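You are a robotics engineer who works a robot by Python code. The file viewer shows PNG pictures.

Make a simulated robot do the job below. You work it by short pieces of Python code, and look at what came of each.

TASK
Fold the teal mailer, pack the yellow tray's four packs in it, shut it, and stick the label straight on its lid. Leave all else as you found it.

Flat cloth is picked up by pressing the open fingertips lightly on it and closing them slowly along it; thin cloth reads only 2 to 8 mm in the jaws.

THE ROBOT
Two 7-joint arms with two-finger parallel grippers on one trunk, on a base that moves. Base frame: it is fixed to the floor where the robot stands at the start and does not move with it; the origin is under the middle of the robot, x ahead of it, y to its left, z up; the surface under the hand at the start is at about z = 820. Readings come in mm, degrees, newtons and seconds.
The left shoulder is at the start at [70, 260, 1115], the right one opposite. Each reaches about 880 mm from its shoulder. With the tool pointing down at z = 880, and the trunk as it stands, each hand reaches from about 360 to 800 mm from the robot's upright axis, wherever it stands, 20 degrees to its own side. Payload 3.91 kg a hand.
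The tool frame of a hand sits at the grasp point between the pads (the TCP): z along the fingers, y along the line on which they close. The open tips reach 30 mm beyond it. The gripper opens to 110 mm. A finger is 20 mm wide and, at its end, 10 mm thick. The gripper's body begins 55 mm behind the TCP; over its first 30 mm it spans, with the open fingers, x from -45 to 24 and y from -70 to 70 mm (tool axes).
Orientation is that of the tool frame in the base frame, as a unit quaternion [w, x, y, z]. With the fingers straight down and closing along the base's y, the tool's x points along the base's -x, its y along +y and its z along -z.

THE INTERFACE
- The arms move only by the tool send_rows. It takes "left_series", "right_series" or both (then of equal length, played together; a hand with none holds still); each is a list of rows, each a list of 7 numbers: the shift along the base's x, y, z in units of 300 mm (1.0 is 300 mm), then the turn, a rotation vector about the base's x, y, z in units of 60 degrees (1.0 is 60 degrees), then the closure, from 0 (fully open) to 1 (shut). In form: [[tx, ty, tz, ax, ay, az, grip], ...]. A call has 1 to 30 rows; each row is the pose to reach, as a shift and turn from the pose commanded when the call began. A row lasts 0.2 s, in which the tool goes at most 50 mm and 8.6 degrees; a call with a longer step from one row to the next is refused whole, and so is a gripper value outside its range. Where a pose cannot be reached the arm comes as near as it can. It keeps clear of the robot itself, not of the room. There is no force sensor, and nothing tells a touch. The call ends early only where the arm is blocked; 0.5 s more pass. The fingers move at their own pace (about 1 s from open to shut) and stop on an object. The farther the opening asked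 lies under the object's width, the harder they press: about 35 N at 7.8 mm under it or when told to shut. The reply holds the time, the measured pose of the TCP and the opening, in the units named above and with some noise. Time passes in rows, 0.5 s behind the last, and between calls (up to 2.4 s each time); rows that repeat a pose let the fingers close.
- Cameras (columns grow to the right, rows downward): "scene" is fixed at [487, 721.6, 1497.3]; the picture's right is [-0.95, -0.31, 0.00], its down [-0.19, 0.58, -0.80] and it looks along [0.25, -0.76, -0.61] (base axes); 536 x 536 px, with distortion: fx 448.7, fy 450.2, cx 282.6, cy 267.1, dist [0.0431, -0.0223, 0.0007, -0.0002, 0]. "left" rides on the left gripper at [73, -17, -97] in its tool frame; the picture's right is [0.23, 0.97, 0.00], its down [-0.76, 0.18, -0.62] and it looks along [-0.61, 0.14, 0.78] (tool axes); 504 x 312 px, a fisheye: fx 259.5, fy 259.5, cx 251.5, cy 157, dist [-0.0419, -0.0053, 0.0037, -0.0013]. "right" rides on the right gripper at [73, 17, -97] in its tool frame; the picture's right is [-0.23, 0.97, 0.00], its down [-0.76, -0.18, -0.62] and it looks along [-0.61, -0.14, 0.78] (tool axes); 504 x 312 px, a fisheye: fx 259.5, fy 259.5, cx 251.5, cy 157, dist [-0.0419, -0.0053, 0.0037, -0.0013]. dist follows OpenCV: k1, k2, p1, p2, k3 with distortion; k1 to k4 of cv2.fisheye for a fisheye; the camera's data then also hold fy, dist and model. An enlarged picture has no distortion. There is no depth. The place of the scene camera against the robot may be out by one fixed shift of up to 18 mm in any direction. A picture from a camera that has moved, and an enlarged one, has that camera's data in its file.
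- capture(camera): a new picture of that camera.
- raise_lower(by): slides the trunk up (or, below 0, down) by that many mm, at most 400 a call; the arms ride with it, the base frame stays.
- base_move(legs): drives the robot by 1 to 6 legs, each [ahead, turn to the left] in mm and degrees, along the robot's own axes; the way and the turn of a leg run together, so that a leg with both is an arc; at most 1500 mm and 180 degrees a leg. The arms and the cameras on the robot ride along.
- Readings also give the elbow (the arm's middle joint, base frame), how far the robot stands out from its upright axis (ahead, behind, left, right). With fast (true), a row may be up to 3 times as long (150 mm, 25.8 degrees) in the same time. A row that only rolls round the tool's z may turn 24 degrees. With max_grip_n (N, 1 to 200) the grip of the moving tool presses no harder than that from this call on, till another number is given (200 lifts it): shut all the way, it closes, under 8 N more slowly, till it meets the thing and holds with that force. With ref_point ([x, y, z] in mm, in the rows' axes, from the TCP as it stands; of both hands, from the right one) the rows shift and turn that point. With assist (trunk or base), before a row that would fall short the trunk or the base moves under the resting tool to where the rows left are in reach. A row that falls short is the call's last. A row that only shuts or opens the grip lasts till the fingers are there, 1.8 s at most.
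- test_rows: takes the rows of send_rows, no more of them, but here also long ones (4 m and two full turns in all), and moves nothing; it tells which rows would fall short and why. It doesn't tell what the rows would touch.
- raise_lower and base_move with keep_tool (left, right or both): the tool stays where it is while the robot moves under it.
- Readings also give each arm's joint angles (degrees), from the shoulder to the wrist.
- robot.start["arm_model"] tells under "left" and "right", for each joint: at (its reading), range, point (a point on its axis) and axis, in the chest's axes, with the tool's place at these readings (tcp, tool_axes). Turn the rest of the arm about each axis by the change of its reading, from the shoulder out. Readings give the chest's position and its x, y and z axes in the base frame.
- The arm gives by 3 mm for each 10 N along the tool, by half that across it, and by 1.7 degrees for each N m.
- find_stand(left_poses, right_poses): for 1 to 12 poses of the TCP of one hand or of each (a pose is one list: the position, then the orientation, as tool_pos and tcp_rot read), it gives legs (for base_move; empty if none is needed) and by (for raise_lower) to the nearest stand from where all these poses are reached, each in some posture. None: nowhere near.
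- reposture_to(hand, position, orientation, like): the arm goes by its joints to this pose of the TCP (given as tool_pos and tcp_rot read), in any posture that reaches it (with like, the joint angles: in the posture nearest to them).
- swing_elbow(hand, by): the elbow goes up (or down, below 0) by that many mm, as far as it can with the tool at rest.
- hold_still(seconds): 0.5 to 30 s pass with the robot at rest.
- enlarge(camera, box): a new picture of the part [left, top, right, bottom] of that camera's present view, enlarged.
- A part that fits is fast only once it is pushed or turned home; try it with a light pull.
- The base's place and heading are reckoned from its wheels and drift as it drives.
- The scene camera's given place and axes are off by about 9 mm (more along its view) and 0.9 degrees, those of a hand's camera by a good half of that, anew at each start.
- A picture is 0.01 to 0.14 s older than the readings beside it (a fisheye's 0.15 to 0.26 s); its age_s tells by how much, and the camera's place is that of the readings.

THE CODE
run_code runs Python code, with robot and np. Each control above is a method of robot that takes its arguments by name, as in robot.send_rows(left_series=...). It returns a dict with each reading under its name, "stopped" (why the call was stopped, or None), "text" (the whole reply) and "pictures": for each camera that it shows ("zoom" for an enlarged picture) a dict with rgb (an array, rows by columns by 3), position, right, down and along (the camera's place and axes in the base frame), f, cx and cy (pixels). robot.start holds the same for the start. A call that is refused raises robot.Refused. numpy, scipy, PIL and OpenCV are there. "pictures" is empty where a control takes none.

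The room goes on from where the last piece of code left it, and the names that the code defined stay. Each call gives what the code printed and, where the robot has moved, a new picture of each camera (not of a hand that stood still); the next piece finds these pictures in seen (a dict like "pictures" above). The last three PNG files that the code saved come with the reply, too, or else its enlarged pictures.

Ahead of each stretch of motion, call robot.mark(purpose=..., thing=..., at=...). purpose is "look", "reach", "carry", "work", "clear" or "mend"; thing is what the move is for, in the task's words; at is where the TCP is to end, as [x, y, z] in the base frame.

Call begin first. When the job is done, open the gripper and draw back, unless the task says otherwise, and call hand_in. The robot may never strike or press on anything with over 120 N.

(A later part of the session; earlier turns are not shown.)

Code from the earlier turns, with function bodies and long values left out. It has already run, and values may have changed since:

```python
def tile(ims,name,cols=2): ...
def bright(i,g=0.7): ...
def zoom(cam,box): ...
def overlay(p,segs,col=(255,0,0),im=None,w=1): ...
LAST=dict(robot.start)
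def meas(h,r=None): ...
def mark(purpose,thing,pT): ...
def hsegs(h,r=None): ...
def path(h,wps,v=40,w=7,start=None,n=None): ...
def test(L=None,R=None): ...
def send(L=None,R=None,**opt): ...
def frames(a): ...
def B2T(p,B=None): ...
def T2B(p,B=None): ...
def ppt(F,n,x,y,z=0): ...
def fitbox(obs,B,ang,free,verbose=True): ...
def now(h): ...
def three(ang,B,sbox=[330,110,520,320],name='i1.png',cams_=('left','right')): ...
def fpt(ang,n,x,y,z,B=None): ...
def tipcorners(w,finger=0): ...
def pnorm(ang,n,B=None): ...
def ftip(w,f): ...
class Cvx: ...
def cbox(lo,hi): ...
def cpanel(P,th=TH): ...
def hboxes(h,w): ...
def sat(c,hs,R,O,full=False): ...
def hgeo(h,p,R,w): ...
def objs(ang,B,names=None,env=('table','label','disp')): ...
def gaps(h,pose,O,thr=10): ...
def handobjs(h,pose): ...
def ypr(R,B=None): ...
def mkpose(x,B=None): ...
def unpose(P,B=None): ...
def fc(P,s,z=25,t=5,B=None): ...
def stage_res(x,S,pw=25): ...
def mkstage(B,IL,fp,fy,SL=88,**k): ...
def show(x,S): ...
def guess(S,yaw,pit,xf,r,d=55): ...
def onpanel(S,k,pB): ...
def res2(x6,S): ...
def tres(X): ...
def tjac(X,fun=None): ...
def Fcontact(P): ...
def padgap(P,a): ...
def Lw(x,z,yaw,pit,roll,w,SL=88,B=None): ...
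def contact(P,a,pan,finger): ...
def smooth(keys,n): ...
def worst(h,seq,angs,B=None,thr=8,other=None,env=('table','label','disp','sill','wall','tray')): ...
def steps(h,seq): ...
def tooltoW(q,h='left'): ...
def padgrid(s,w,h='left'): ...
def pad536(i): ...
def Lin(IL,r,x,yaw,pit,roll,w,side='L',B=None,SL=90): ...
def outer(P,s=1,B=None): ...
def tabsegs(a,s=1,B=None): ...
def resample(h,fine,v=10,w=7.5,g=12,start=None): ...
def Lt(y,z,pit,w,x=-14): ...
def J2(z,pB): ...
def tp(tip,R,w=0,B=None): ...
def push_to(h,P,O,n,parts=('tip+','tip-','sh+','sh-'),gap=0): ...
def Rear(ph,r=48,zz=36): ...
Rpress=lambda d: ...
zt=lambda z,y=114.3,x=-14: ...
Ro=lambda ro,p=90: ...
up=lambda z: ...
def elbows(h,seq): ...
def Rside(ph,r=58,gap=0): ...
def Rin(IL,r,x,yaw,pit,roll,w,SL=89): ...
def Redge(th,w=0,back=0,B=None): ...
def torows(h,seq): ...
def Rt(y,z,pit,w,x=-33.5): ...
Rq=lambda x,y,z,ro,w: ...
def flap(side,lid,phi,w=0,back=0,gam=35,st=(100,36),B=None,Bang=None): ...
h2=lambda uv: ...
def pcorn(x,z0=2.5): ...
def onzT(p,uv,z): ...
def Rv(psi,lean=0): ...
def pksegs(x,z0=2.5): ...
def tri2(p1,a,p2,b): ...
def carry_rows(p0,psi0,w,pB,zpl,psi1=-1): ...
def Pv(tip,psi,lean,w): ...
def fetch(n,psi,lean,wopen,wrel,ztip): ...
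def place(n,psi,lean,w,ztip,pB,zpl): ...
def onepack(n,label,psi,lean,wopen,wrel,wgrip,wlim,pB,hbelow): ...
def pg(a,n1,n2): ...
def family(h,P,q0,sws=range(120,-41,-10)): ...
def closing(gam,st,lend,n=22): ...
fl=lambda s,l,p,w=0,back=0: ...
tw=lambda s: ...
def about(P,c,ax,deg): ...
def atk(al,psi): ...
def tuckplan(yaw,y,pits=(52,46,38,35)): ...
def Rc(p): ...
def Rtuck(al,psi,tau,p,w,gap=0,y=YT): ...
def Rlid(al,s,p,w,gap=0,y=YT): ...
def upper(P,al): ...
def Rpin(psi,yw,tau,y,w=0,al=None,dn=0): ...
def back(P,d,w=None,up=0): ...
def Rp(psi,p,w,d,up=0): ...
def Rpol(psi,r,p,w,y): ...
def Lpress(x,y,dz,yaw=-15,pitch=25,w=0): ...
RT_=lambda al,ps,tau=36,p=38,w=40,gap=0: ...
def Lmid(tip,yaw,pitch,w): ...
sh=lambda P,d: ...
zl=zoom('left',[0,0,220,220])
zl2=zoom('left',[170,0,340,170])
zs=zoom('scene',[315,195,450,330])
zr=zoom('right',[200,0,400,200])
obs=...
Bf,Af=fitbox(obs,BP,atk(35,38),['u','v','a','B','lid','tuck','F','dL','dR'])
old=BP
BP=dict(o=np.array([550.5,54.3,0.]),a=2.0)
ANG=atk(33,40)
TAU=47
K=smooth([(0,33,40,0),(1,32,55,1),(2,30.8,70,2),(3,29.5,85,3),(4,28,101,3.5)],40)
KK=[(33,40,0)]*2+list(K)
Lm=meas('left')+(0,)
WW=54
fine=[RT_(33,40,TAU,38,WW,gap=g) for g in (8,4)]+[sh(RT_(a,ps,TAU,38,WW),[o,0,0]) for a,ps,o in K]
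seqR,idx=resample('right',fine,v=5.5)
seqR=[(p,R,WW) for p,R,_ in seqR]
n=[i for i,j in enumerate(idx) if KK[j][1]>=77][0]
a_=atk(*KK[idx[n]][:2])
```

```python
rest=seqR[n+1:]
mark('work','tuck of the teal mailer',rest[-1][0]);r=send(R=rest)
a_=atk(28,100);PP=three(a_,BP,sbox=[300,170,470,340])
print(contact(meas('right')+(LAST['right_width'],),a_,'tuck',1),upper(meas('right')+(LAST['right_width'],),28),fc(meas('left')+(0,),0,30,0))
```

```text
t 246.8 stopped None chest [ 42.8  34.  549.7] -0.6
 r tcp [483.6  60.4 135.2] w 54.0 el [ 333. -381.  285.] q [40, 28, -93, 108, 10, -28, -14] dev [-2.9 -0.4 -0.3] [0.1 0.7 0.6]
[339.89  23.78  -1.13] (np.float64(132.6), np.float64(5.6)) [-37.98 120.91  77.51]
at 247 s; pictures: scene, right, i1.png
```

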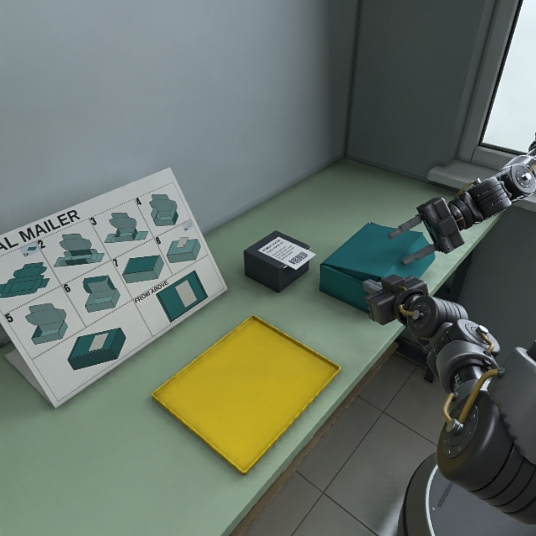

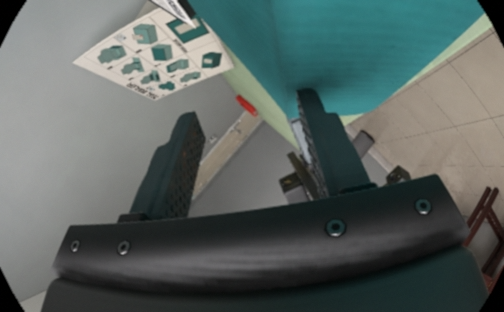

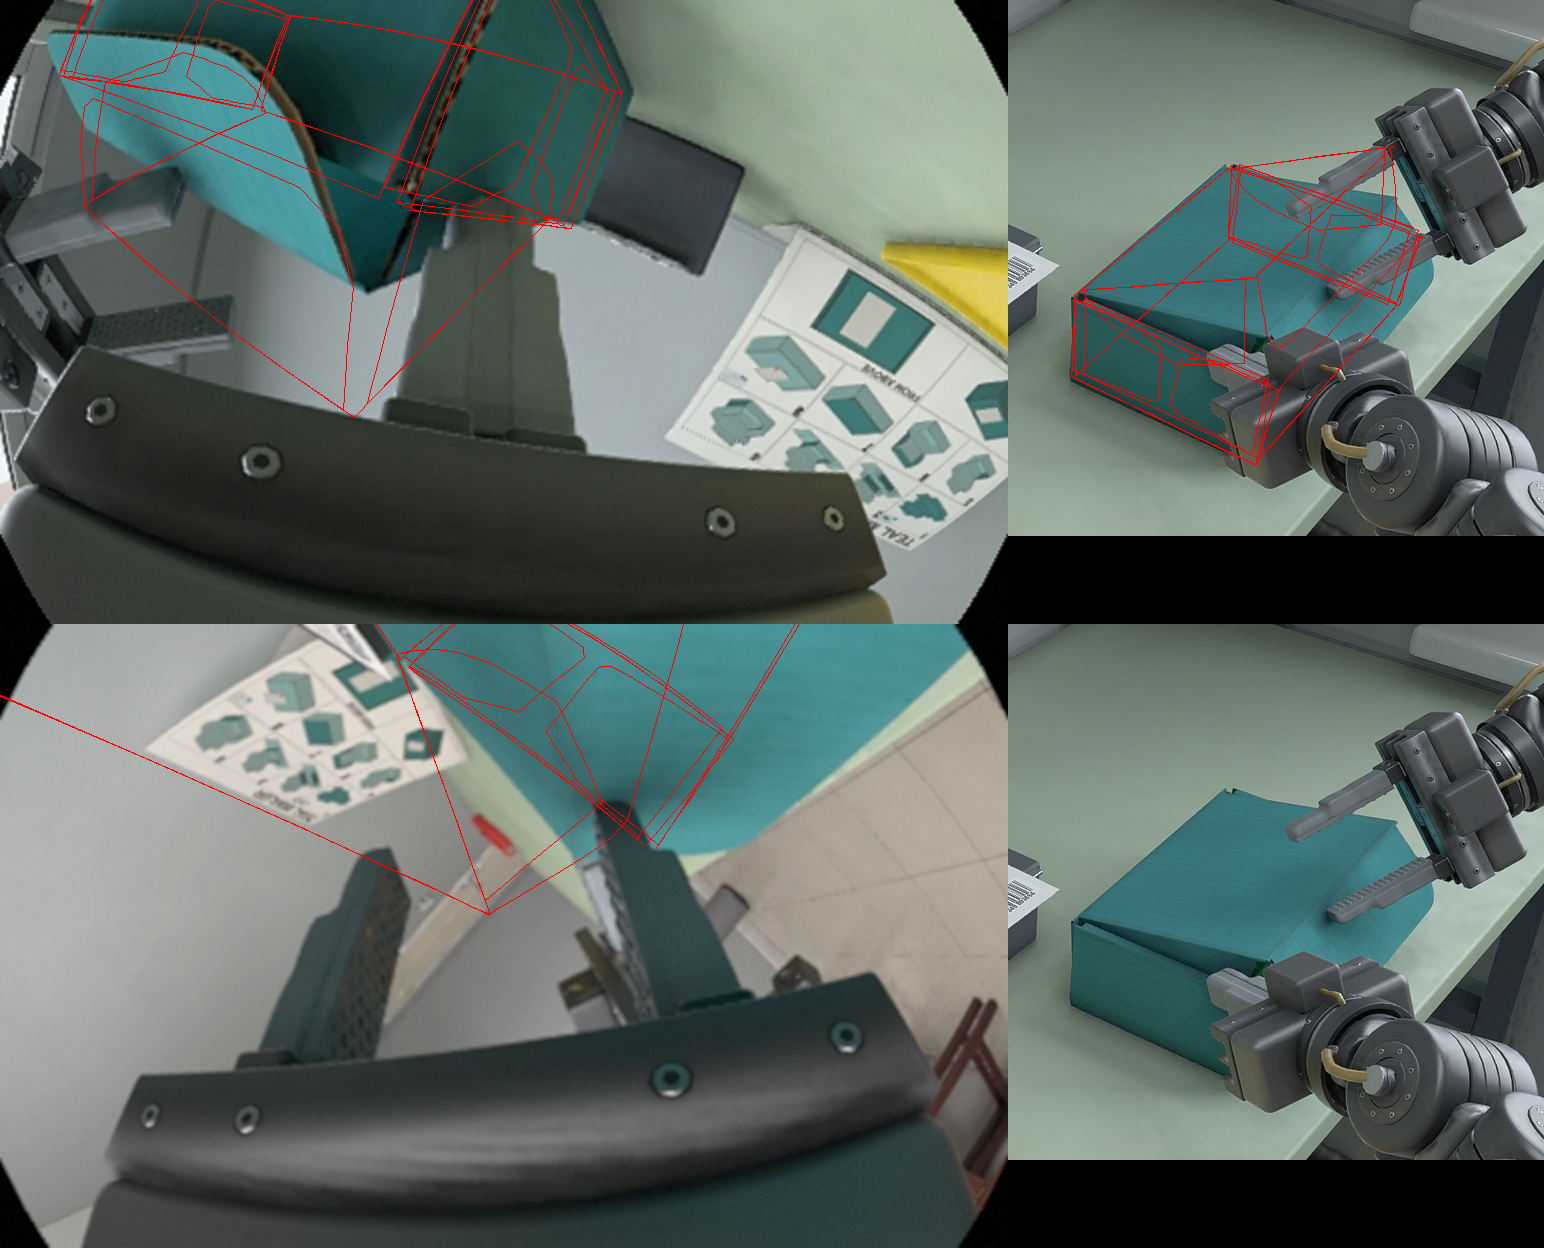

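```python
zl=zoom('left',[0,0,220,220]);zl2=zoom('left',[170,0,340,170]);zs=zoom('scene',[315,195,450,330]);zr=zoom('right',[220,0,400,180])
ims=[bright(z['rgb'],.7) for z in (zl,zl2,zs,zr)]
tile(ims,'i1.png',2)
```

```text
at 247 s; pictures: i1.png
```

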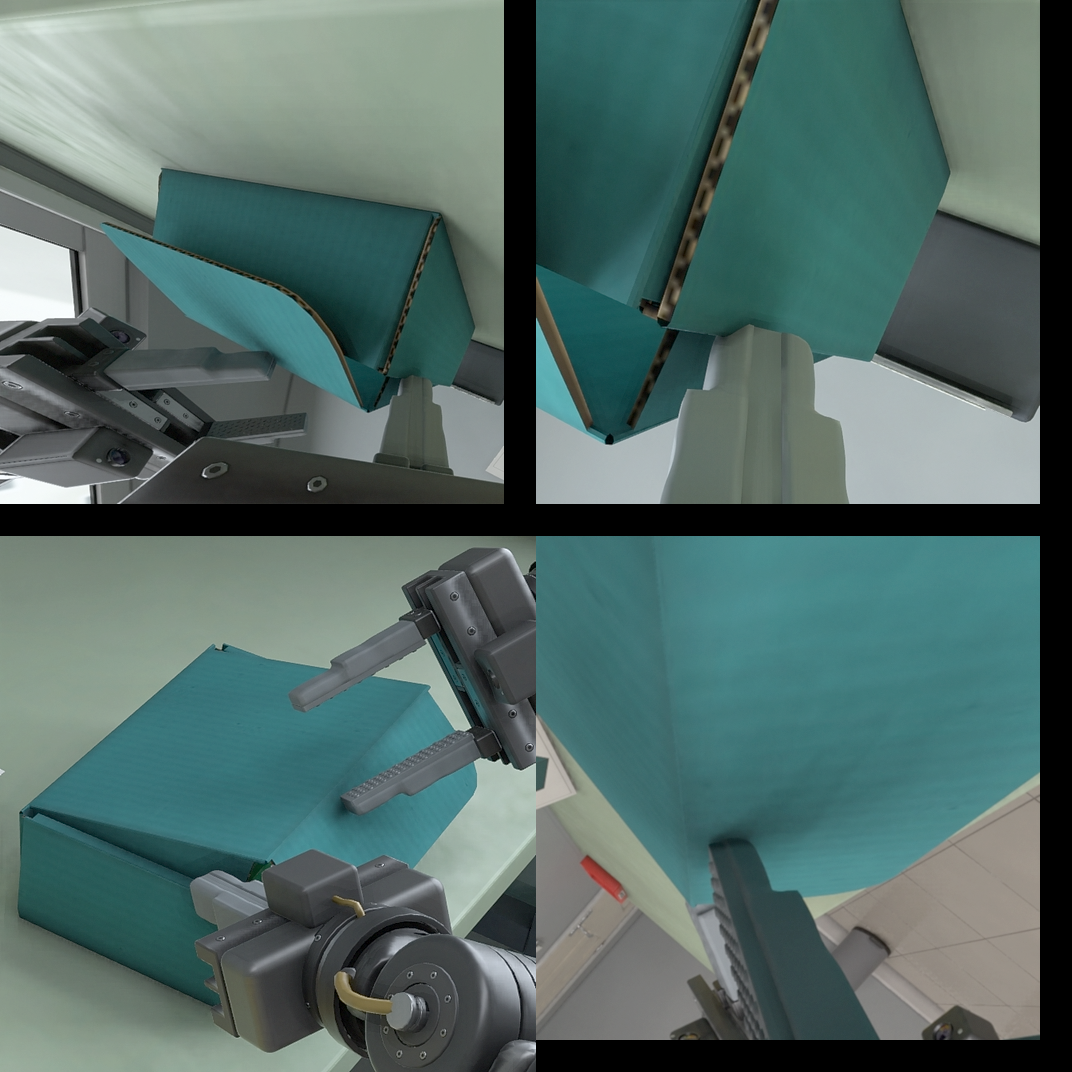

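```python
obs=[(zl,'SR',(-77,-117.3,0),(162,169)),(zl,'SL',(-77,117.3,0),(437,216)),(zl,'tuck',(357,-80,0),(102,224)),(zl,'tuck',(357,80,0),(263,279)),
(zl2,'SL',(-77,188.5,0),(666-536,319)),(zl2,'SL',(77,188.5,-1.5),(870-536,361)),(zl2,'SL',(77,117.3,-1.5),(950-536,174)),(zl2,'lid',(292.5,106.5,0),(609-536,440)),
(zs,'lid',(292.5,-106.5,0),(428,686-536)),(zs,'B',(146,-114,0),(214,647-536)),(zs,'B',(146,114,0),(22,812-536)),(zs,'SL',(77,117.3,-1.5),(18,916-536)),(zs,'tuck',(357,-80,0),(470,805-536)),
(zr,'lid',(292.5,106.5,-1.5),(692-536,905-536))]
Bf,Af=fitbox(obs,BP,atk(12,58),['u','v','a','B','lid','tuck'])
print(180-Af['B']-Af['lid'])
old=BP;BP=Bf;print(contact(meas('right')+(LAST['right_width'],),Af,'tuck',1),fc(meas('left')+(0,),0,30,0));BP=old
print(ppt(frames(Af),'tuck',357,0,0),ppt(frames(Af),'tuck',292.5,0,0))
# the right finger's tip, seen large from the left camera
z=zoom('left',[55,70,115,130]);tile([bright(z['rgb'],.6),overlay(z,hsegs('right'),im=bright(z['rgb'],.6))],'i1.png')
```

```text
{'u': 552.0, 'v': 56.3, 'a': 3.2, 'B': 84.6, 'lid': 85.5, 'tuck': 53.9} res [4.2 1.6 0.4 3.9 3.7 3.2 3.1 0.6 3.4 0.6 0.4 0.8 2.5 2.3]
9.886843152117606
[299.5   23.23   0.01] [-37.02 119.75  77.51]
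[-109.08    0.     52.53] [-62.69   0.    97.34]
at 247 s; pictures: i1.png
```

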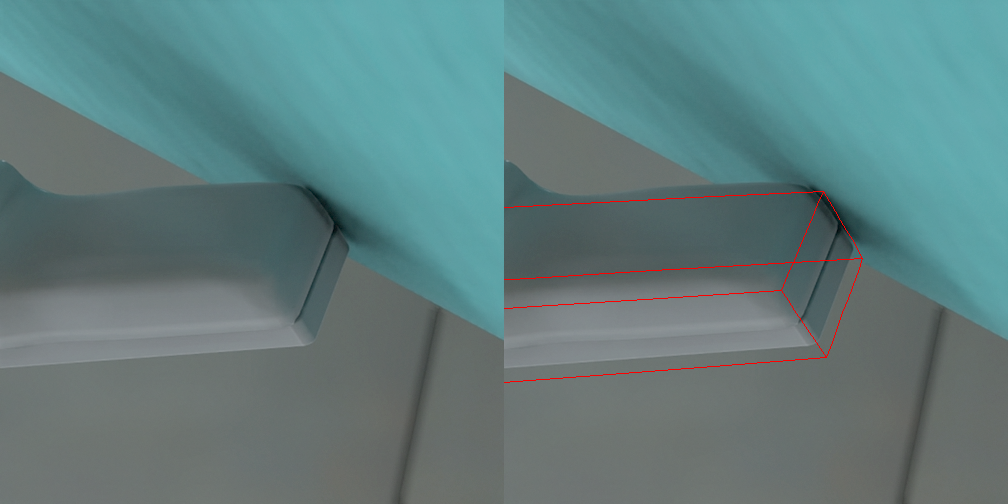

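```python
BP=dict(o=np.array([552.,55.8,0.]),a=3.1);ANG=dict(ANG,B=84.7);YT=22
Rn=now('right')[0]
W=[(Rn[0]+np.array([-9,0,3.]),Rn[1],54),RT_(15,43,24,38,54),RT_(23,42,40,38,58),RT_(30,41,52,38,58,gap=7)]
seqR=path('right',W,v=11);seqR=[(p,R,54 if w<57 else 58) for p,R,w in seqR]
for P in seqR:
    C=T2B(P[0]+P[1]@[10,P[2]/2+10,30],BP);print(P[0].round(),C.round(),round(np.hypot(C[0]-81.6,C[2]-72.2),1))
Lm=meas('left')+(0,)
for k in [(15,41,24),(23,41,40),(30,41,52)]:
    O=objs(atk(*k[:2]),BP);O.update(handobjs('left',Lm));print(gaps('right',RT_(*k,38,54),O,14),gaps('left',Lm,objs(atk(*k[:2]),BP,names=['tuck','dL','lid']),10))
mark('mend','tuck of the teal mailer',seqR[-1][0]);r=send(R=seqR)
zl=zoom('left',[0,0,220,220]);zl2=zoom('left',[170,0,340,170]);zs=zoom('scene',[315,195,450,330]);zr=zoom('right',[200,0,400,200])
tile([bright(z['rgb'],.7) for z in (zl,zl2,zs,zr)],'i1.png',2)
```

```text
[477.  61. 139.] [-75.  25.  92.] 158.0
[470.  58. 145.] [-82.  22.  99.] 166.1
[466.  58. 153.] [-87.  22. 107.] 171.9
[463.  58. 163.] [-91.  22. 115.] 178.0
[460.  58. 172.] [-94.  22. 124.] 183.0
[458.  57. 181.] [-96.  22. 134.] 188.1
[456.  57. 191.] [-98.  22. 143.] 193.0
{'tip+:tuck': -0.7, 'sh+:tuck': 9.9} {'tip-:dL': 2.6, 'sh-:dL': 8.5}
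{'tip+:tuck': -0.6, 'sh+:tuck': 8.2} {'tip-:dL': 2.2}
{'tip+:tuck': -0.6, 'sh+:tuck': 6.6} {'tip-:dL': 1.9}
t 249.0 stopped None chest [ 45.1  34.6 549.3] -0.6
 r tcp [456.5  60.9 192.3] w 57.7 el [ 340. -396.  294.] q [42, 31, -92, 120, 7, -38, -14] dev [0.2 3.5 1.3] [-0.1  0.2  0.4]
at 249 s; pictures: scene, right, i1.png
```

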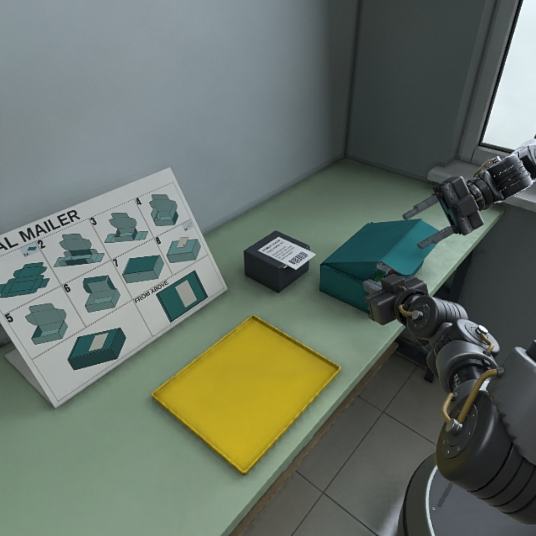

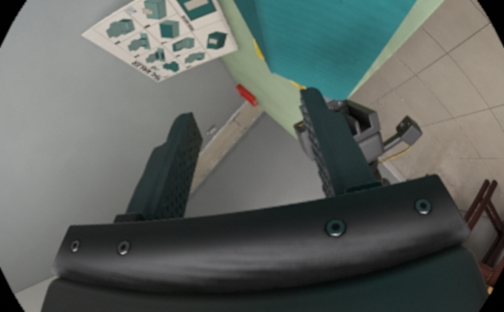

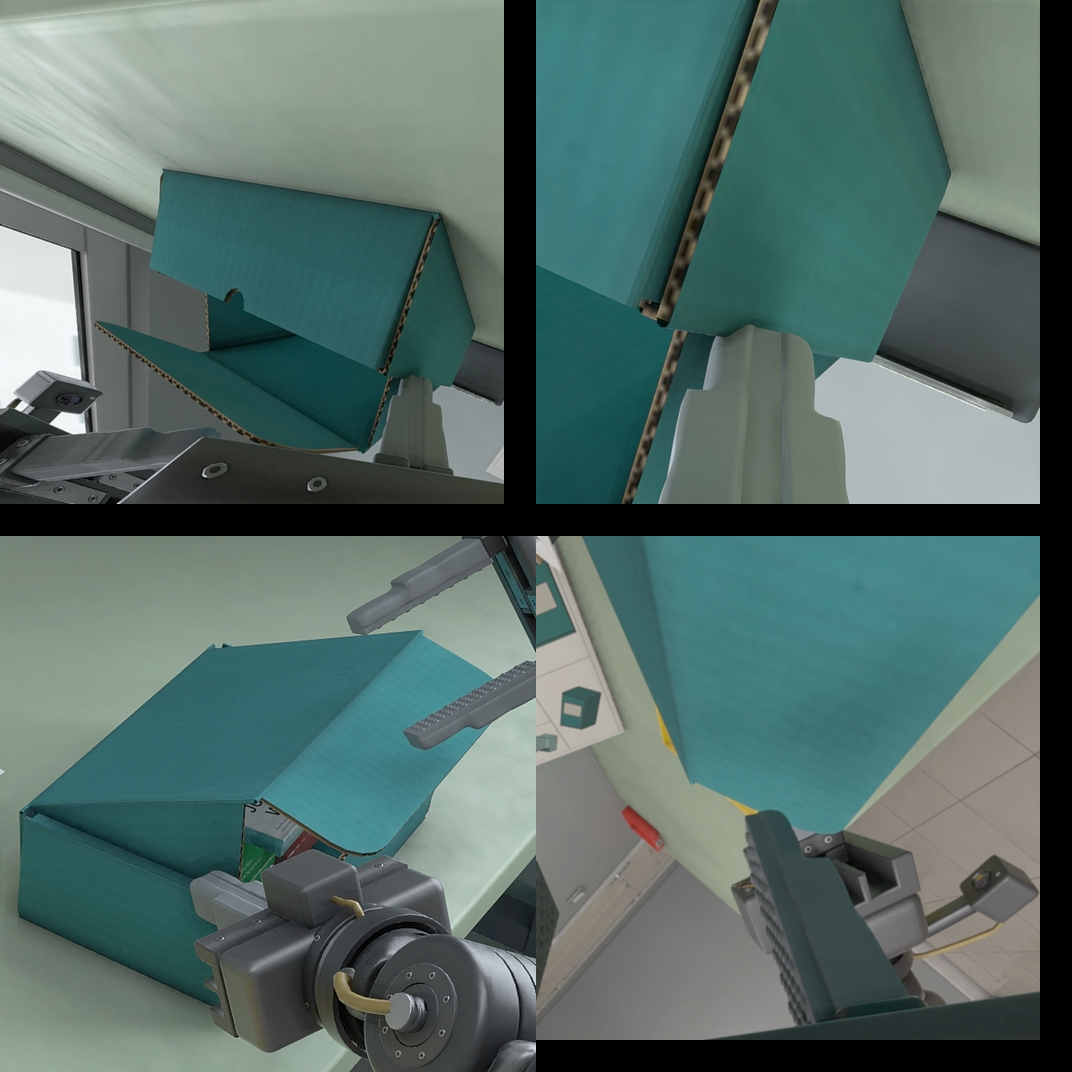

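```python
obs=[(zl,'F',(-146,-114,-1.5),(150,268)),(zl,'SR',(-77,-117.3,0),(163,170)),(zl,'SL',(-77,117.3,0),(437,216)),(zl,'tuck',(357,-80,0),(95,323)),(zl,'lid',(292.5,106.5,0),(364,451)),
(zl2,'SL',(-77,188.5,0),(665-536,319)),(zl2,'SL',(77,188.5,-1.5),(871-536,361)),(zl2,'SL',(77,117.3,-1.5),(951-536,174)),
(zs,'lid',(292.5,106.5,0),(255,802-536)),(zs,'lid',(292.5,-106.5,0),(421,632-536)),(zs,'B',(146,-114,0),(214,647-536)),(zs,'B',(146,114,0),(22,812-536)),(zs,'SL',(77,117.3,-1.5),(18,916-536)),(zs,'tuck',(357,80,0),(384,848-536)),
(zr,'lid',(292.5,106.5,-1.5),(690-536,782-536))]
Bf,Af=fitbox(obs,BP,atk(25,42),['u','v','a','B','lid','tuck','F'])
print(180-Af['B']-Af['lid'])
old=BP;BP=Bf;print(contact(meas('right')+(LAST['right_width'],),Af,'tuck',1),fc(meas('left')+(0,),0,30,0));BP=old
print(ppt(frames(Af),'tuck',357,0,0),ppt(frames(Af),'tuck',292.5,0,0))
PP=three(Af,Bf,sbox=[300,170,470,340])
```

```text
{'u': 552.7, 'v': 55.2, 'a': 3.3, 'B': 84.5, 'lid': 70.9, 'tuck': 40.7, 'F': 85.8} res [2.9 3.2 1.7 1.2 2.5 3.1 3.  3.  0.4 0.6 1.3 0.6 0.9 1.  1.8]
24.59674331766624
[333.92  26.32 -25.15] [-37.78 119.72  77.5 ]
[-113.41    0.    115.3 ] [-51.43   0.   133.15]
at 249 s; pictures: i1.png
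```

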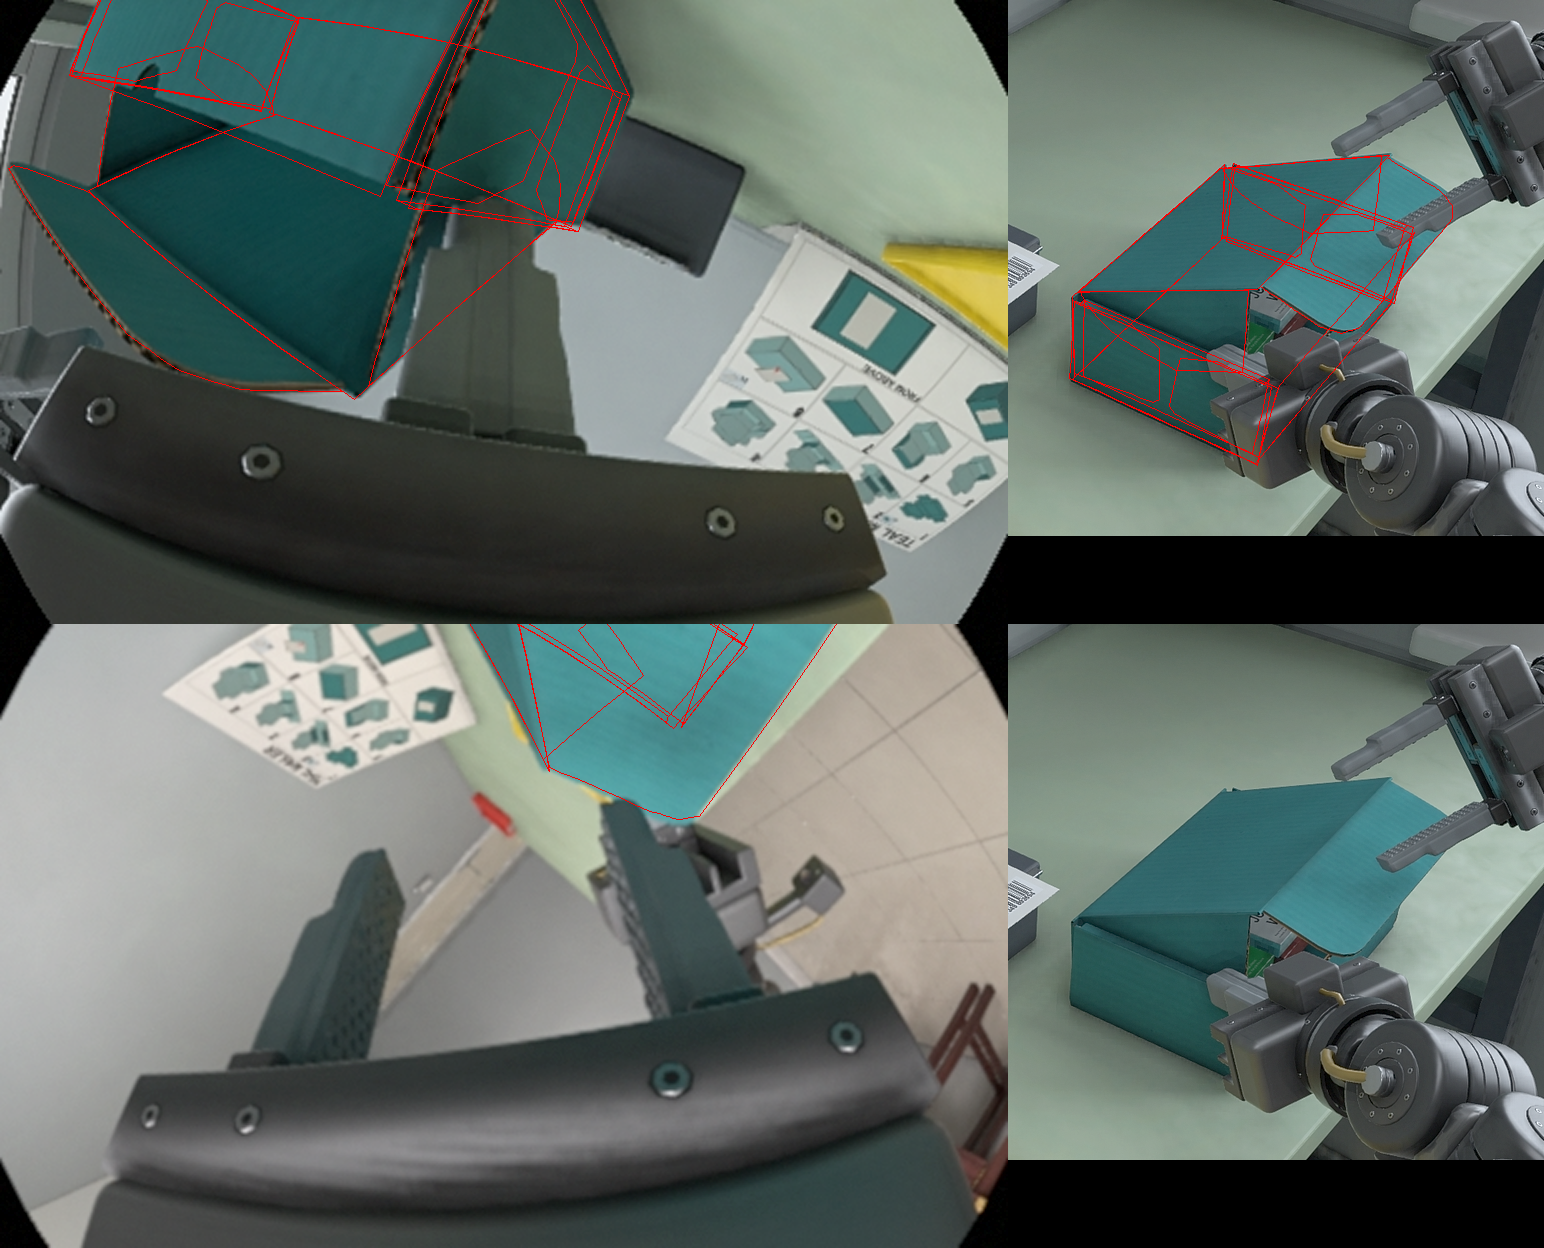

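```python
BP=dict(o=np.array([552.5,55.4,0.]),a=3.2);ANG=dict(ANG,B=84.6,F=85);ANG=atk(24.6,40.7)
def RM(al,psi,tm,p,w,gap=0,y=None):
    a=atk(al,psi);R=Rc(p);n=pnorm(a,'tuck');m=R@[9.5,w/2+4.75,29];dep=((tipcorners(w,1)@R.T-m)@n).max()
    return fpt(a,'tuck',292.5+tm,YT if y is None else y,-1.0-gap-dep)-m,R,w
def Rcn(x,z,p=38,w=58): R=Rc(p);return B2T([x,YT,z],BP)-R@[9.5,w/2,29],R,w
W=[Rcn(-119,134),Rcn(-123,113),Rcn(-106,99),Rcn(-101,118),Rcn(-96,140),Rcn(-97,153),Rcn(-106,165),Rcn(-100,181),RM(37,40,44,38,58,gap=9)]
seqR=path('right',W,v=13)
Lm=meas('left')+(0,)
for i,P in enumerate(seqR):
    c_=T2B(P[0]+P[1]@[9.5,29,29],BP)
    g=[(al,min(gaps('right',P,objs(atk(al,40),BP,names=['tuck']),99).values())) for al in (24.6,28,31,34,37,40)]
    O=objs(ANG,BP,names=['F','SR','dR']);O.update(handobjs('left',Lm))
    print(i,c_.round(),[x[1] for x in g],gaps('right',P,O,12))
print(test(R=seqR));print(elbows('right',seqR).round()[::4])
```

```text
0 [-106.   22.  146.] [19.1, 8.9, 2.5, 1.9, 11.3, 21.6] {}
1 [-116.   22.  139.] [14.3, 8.9, 7.5, 13.2, 23.3, 16.0] {}
2 [-121.   22.  129.] [11.2, 8.6, 13.7, 23.0, 14.8, 6.2] {}
3 [-123.   22.  116.] [8.2, 15.7, 18.3, 10.2, 1.8, -6.9] {}
4 [-118.   22.  105.] [9.9, 14.8, 7.1, -0.8, -9.0, -7.3] {}
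5 [-106.   22.   99.] [7.9, 6.1, -1.0, -8.3, -14.0, -14.7] {}
6 [-103.   22.  109.] [-1.8, 9.0, 7.9, 0.8, -6.6, -14.2] {}
7 [-100.   22.  122.] [-5.8, -3.7, 6.1, 14.3, 7.1, -0.4] {}
8 [-97.  22. 134.] [4.9, -4.9, -5.4, 4.5, 14.6, 11.7] {}
9 [-96.  22. 147.] [16.9, 7.2, -1.6, -5.4, 4.7, 14.9] {}
10 [-101.   22.  158.] [28.7, 19.0, 10.0, 1.8, 0.0, 8.8] {}
11 [-106.   22.  169.] [40.3, 30.4, 21.4, 12.4, 9.8, 9.8] {}
12 [-101.   22.  181.] [50.7, 41.3, 32.6, 23.5, 14.2, 11.3] {}
13 [-92.  22. 180.] [47.9, 39.0, 30.7, 22.1, 13.2, 4.0] {}
14 [-77.  22. 175.] [39.2, 31.0, 23.5, 15.6, 7.4, -1.0] {}
every row is in reach
[[ 326. -398.  286.   39.   32.  -92.  122.   11.  -38.  -18.    0.]
 [ 305. -395.  267.   34.   31.  -93.  116.   16.  -33.  -23.    0.]
 [ 327. -396.  285.   39.   31.  -92.  119.   11.  -36.  -17.    0.]
 [ 345. -401.  303.   43.   32.  -91.  126.    7.  -43.  -13.    0.]]
at 249 s; pictures: scene
```

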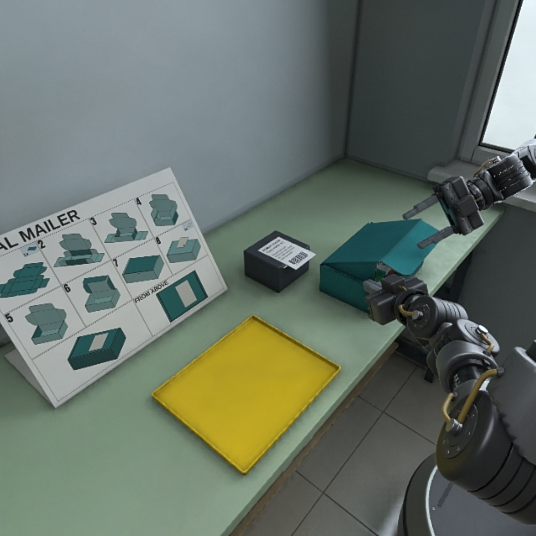

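```python
W=[Rcn(-121,134),Rcn(-126,112),Rcn(-115,98),Rcn(-101,99),Rcn(-98,118),Rcn(-94,140),Rcn(-96,153),Rcn(-108,164),Rcn(-103,182),RM(38,40,44,38,58,gap=9)]
seqR=path('right',W,v=13)
for i,P in enumerate(seqR):
    c_=T2B(P[0]+P[1]@[9.5,29,29],BP);print(i,c_.round(),[min(gaps('right',P,objs(atk(al,40),BP,names=['tuck']),99).values()) for al in (24.6,28,31,34,37,40)],gaps('right',P,objs(ANG,BP,names=['F','SR','dR']),12))
mark('mend','lid of the teal mailer',seqR[-1][0]);r=send(R=seqR)
zl=zoom('left',[0,0,220,220]);zl2=zoom('left',[170,0,340,170]);zs=zoom('scene',[315,190,450,325]);zr=zoom('right',[200,0,400,200])
tile([bright(z['rgb'],.7) for z in (zl,zl2,zs,zr)],'i1.png',2)
```

```text
0 [-107.   22.  147.] [19.5, 9.2, 3.1, 2.5, 11.5, 21.7] {}
1 [-117.   22.  139.] [15.0, 10.2, 8.7, 13.7, 23.8, 16.4] {}
2 [-123.   22.  130.] [13.2, 10.6, 15.5, 23.8, 15.5, 6.8] {}
3 [-126.   22.  116.] [10.9, 17.2, 19.1, 10.8, 2.3, -6.6] {}
4 [-123.   22.  104.] [14.4, 14.0, 6.1, -2.1, -10.5, -4.2] {}
5 [-112.   22.   98.] [12.0, 6.3, -1.1, -8.7, -13.3, -11.2] {}
6 [-100.   22.  100.] [3.8, 5.6, -1.2, -8.3, -14.4, -14.0] {}
7 [-99.  22. 113.] [-8.0, 2.8, 11.9, 5.0, -2.2, -9.6] {}
8 [-96.  22. 126.] [-2.9, -9.1, 0.6, 10.6, 11.0, 3.7] {}
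9 [-94.  22. 139.] [8.7, -0.9, -9.7, -0.7, 9.4, 16.3] {}
10 [-96.  22. 152.] [21.6, 12.0, 3.3, -5.7, 0.3, 10.6] {}
11 [-106.   22.  161.] [32.7, 22.7, 13.5, 7.6, 5.1, 10.0] {}
12 [-107.   22.  173.] [45.1, 35.2, 26.1, 16.7, 13.6, 11.6] {}
13 [-102.   22.  182.] [52.2, 42.7, 33.9, 24.8, 15.4, 13.1] {}
14 [-91.  22. 181.] [48.8, 39.9, 31.7, 23.1, 14.2, 5.0] {}
15 [-75.  22. 178.] [41.4, 33.5, 26.0, 18.3, 10.2, 1.8] {}
t 252.8 stopped None chest [ 45.1  34.5 549.2] -0.6
 r tcp [475.2  57.8 217. ] w 57.7 el [ 357. -394.  317.] q [46, 31, -90, 121, 2, -39, -7] dev [ 1.3  0.  -0.4] [-0.   0.1  0.1]
at 253 s; pictures: scene, right, i1.png
```

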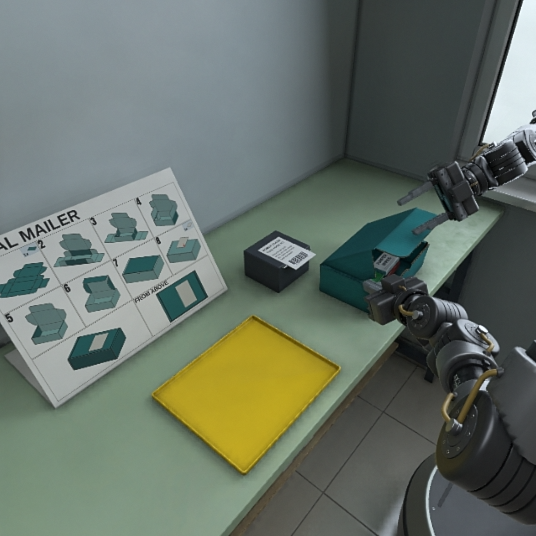

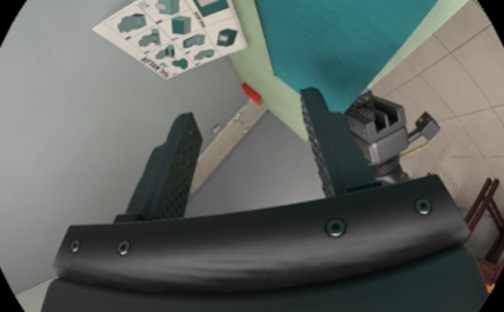

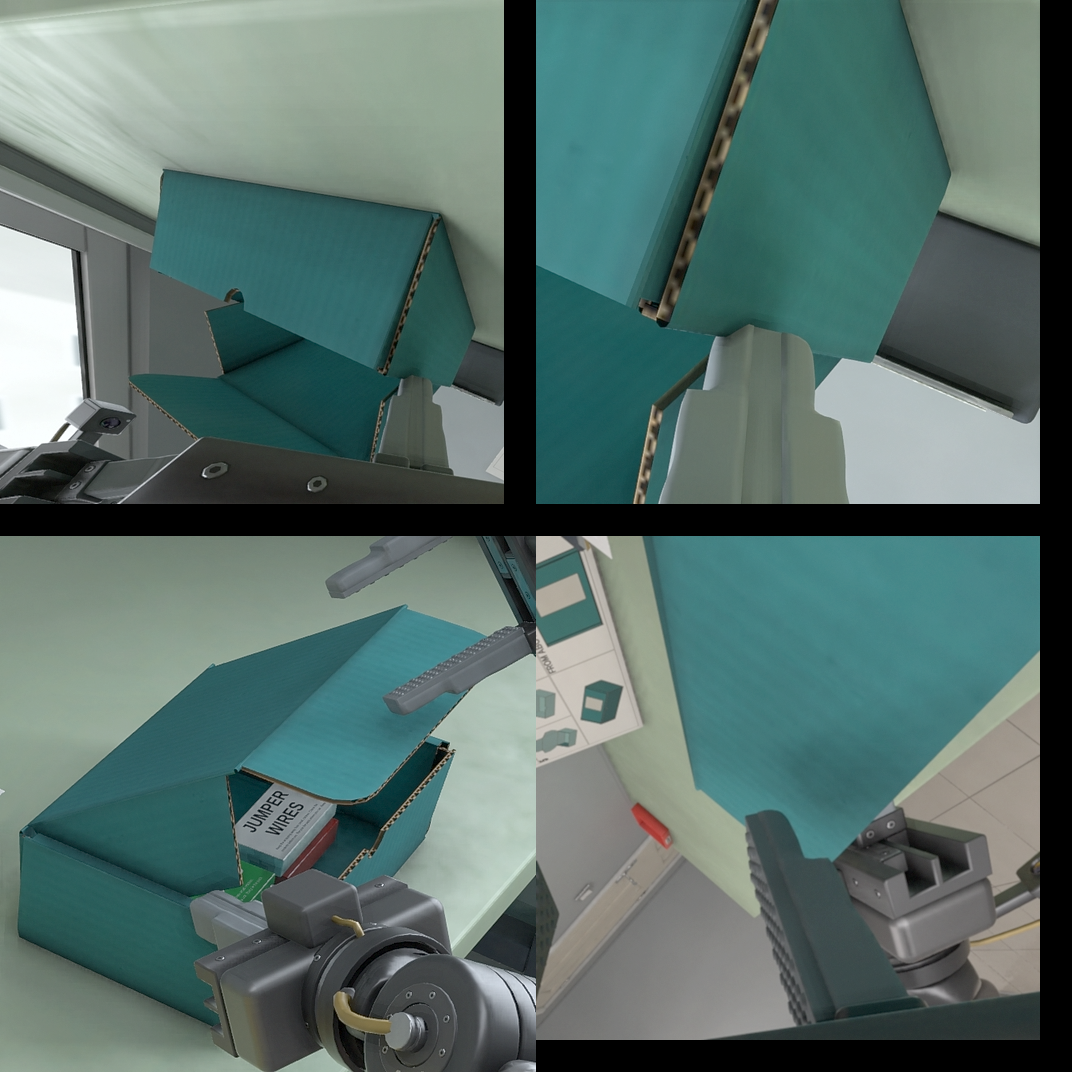

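```python
obs=[(zl,'F',(-146,-114,-1.5),(149,268)),(zl,'SR',(-77,-117.3,0),(163,170)),(zl,'SL',(-77,117.3,0),(437,216)),(zl,'dR',(264,-168.5,0),(205,311)),
(zl2,'SL',(-77,188.5,0),(665-536,319)),(zl2,'SL',(77,188.5,-1.5),(871-536,361)),(zl2,'SL',(77,117.3,-1.5),(951-536,174)),(zl2,'dL',(264,168.5,0),(656-536,406)),
(zs,'lid',(292.5,106.5,0),(236,772-536)),(zs,'lid',(292.5,-106.5,0),(405,607-536)),(zs,'B',(146,-114,0),(213,666-536)),(zs,'B',(146,114,0),(22,832-536)),(zs,'SL',(77,117.3,-1.5),(18,936-536)),(zs,'tuck',(357,80,0),(368,799-536)),(zs,'F',(-146,-114,0),(453,750-536)),(zs,'SR',(-77,-117.3,0),(425,838-536)),
(zr,'lid',(292.5,106.5,-1.5),(696-536,787-536))]
Bf,Af=fitbox(obs,BP,atk(36,40),['u','v','a','B','lid','tuck','F','dL','dR'])
print(180-Af['B']-Af['lid'])
old=BP;BP=Bf;print(contact(meas('right')+(LAST['right_width'],),Af,'tuck',1),fc(meas('left')+(0,),0,30,0));BP=old
print(ppt(frames(Af),'tuck',357,0,0),ppt(frames(Af),'tuck',292.5,0,0))
PP=three(Af,Bf,sbox=[300,170,470,340])
```

```text
{'u': 552.9, 'v': 55.3, 'a': 3.3, 'B': 84.3, 'lid': 59.8, 'tuck': 40.2, 'F': 84.9, 'dL': 89.1, 'dR': 86.2} res [2.5 3.  1.6 1.6 3.1 3.1 3.  0.6 0.9 0.5 1.2 1.2 1.3 2.2 0.1 0.5 1.7]
35.920678349004014
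[335.11  22.28 -15.58] [-37.94 119.66  77.4 ]
[-100.86    0.    153.29] [-36.54   0.   158.09]
at 253 s; pictures: i1.png
```

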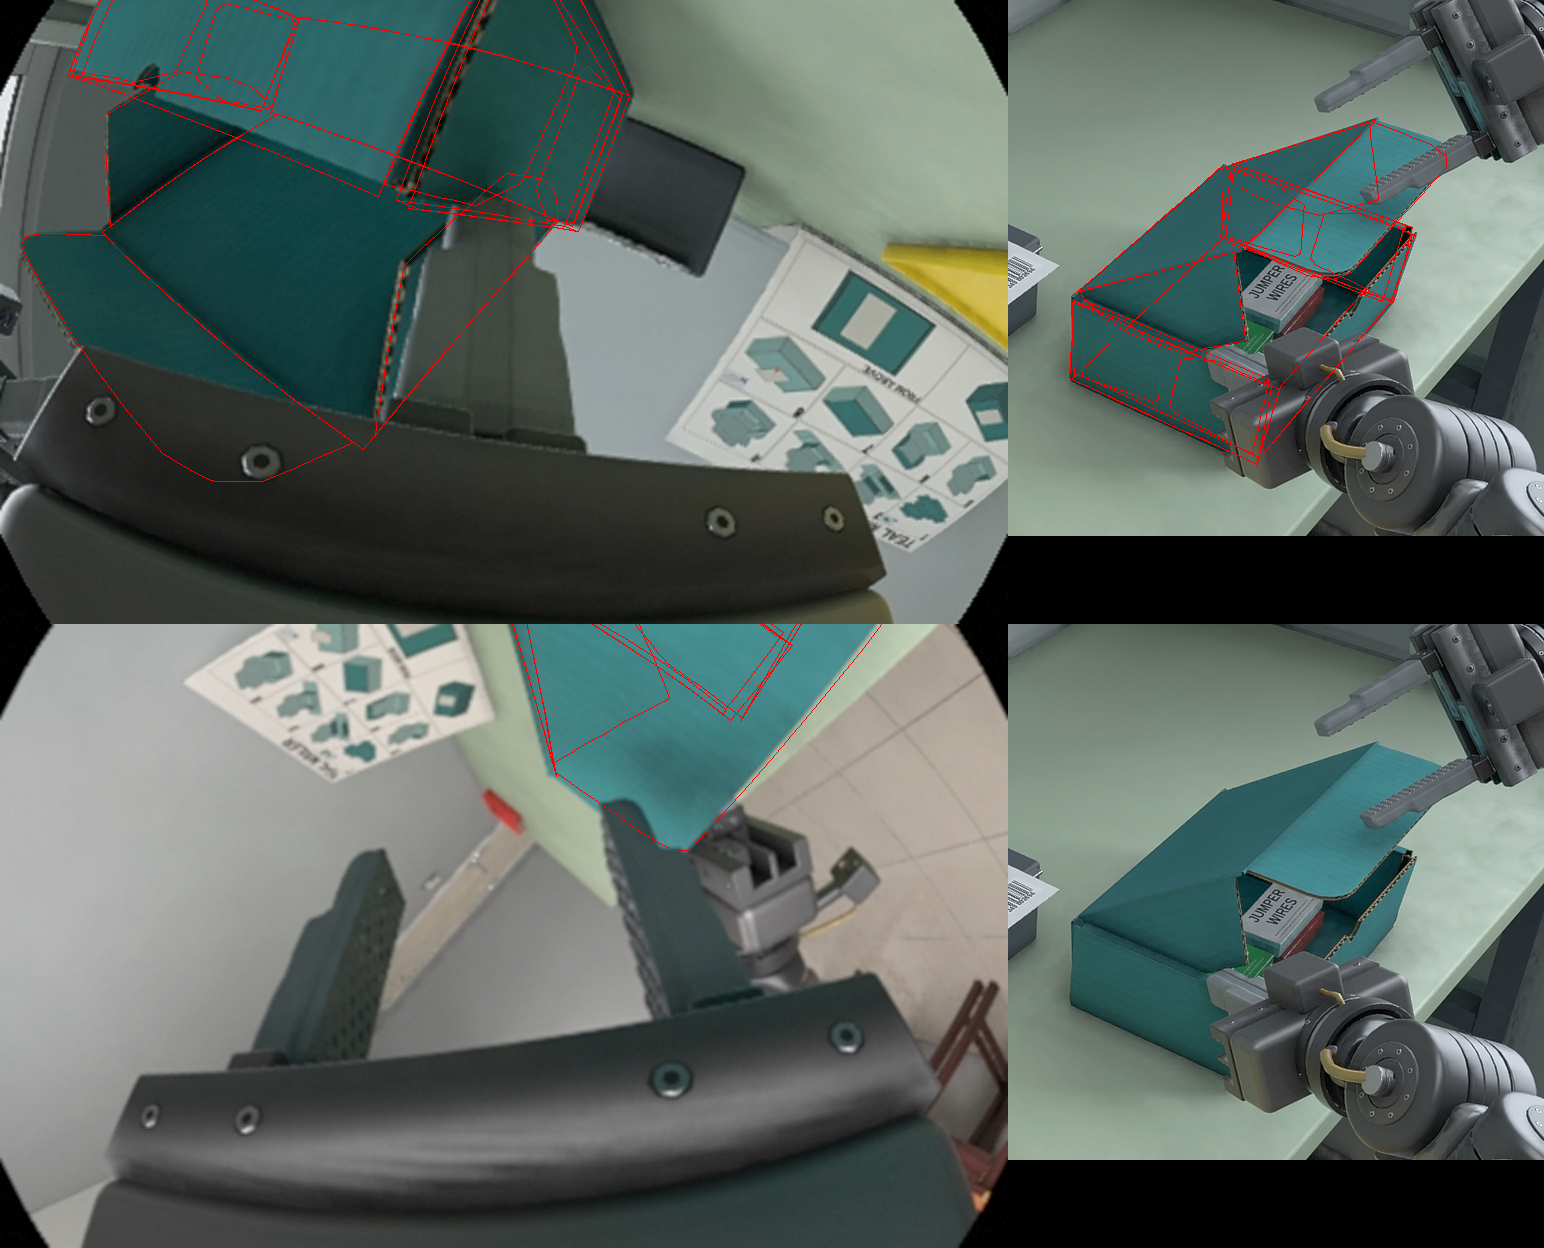

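```python
BP=dict(o=np.array([552.8,55.3,0.]),a=3.3);ANG=dict(ANG,B=84.4,F=85);ANG=atk(36,40);TM=44;WW=58
K=smooth([(0,36,40,38,0),(1,35.5,56,36,1),(2,34.6,72,25,2),(3,33.5,88,12,3),(4,32,103,0,3.5)],48)
fine=[RM(36,40,TM,38,WW,gap=g) for g in (8,4)]+[sh(RM(a,ps,TM,p,WW),[o,0,0]) for a,ps,p,o in K]
KK=[(36,40,38,0)]*2+list(K)
seqR,idx=resample('right',fine,v=7,w=4.5);seqR=[(p,R,WW) for p,R,_ in seqR]
Lm=meas('left')+(0,)
worst('right',[sh(P,[-KK[i][3],0,0]) for P,i in zip(seqR,idx)],[atk(*KK[i][:2]) for i in idx],other=[Lm],thr=16)
print([(P[0].round().tolist(),np.round(KK[i][:3]).tolist()) for P,i in zip(seqR,idx)],test(R=seqR));print(elbows('right',seqR).round()[::3])
```

```text
right 13 rows {'tip+:tuck': (-1.6, 2), 'sh+:tuck': (5.2, 2)}
[([471.0, 57.0, 211.0], [36, 40, 38]), ([472.0, 57.0, 205.0], [36.0, 41.0, 38.0]), ([472.0, 57.0, 198.0], [36.0, 45.0, 38.0]), ([472.0, 57.0, 191.0], [36.0, 53.0, 37.0]), ([472.0, 57.0, 185.0], [35.0, 60.0, 34.0]), ([471.0, 57.0, 179.0], [35.0, 67.0, 29.0]), ([469.0, 57.0, 174.0], [35.0, 72.0, 25.0]), ([469.0, 57.0, 169.0], [34.0, 77.0, 21.0]), ([469.0, 57.0, 164.0], [34.0, 83.0, 16.0]), ([468.0, 57.0, 158.0], [34.0, 88.0, 12.0]), ([469.0, 57.0, 153.0], [33.0, 93.0, 8.0]), ([470.0, 57.0, 148.0], [33.0, 98.0, 4.0]), ([471.0, 57.0, 143.0], [32.0, 103.0, 0.0])] every row is in reach
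[[ 354. -398.  310.   45.   32.  -90.  121.    4.  -39.   -9.    0.]
 [ 342. -396.  298.   42.   31.  -91.  119.    8.  -36.  -14.    0.]
 [ 312. -390.  270.   35.   30.  -92.  115.   21.  -28.  -34.    0.]
 [ 289. -380.  249.   30.   29.  -93.  108.   31.  -16.  -49.    0.]
 [ 275. -365.  234.   27.   26.  -94.   99.   38.   -2.  -59.    0.]]
at 253 s; pictures: scene
```

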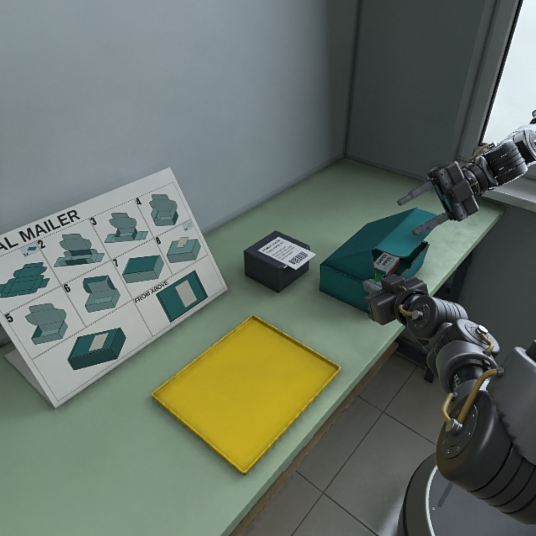

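```python
n=9;mark('work','tuck of the teal mailer',seqR[n][0]);r=send(R=seqR[:n+1])
a_=atk(*KK[idx[n]][:2]);PP=three(a_,BP,sbox=[300,170,470,340])
print(KK[idx[n]],contact(meas('right')+(LAST['right_width'],),a_,'tuck',1),fc(meas('left')+(0,),0,30,0))
```

```text
t 255.2 stopped None chest [ 44.2  32.5 550.9] -0.6
 r tcp [468.5  57.3 158.2] w 57.6 el [ 292. -382.  253.] q [31, 28, -94, 108, 30, -16, -48] dev [ 0.   0.  -0.3] [-0.2  0.5  0.6]
[33.5 88.  12.   3. ] [338.12  22.11   0.22] [-37.9  119.63  77.45]
at 255 s; pictures: scene, right, i1.png
```

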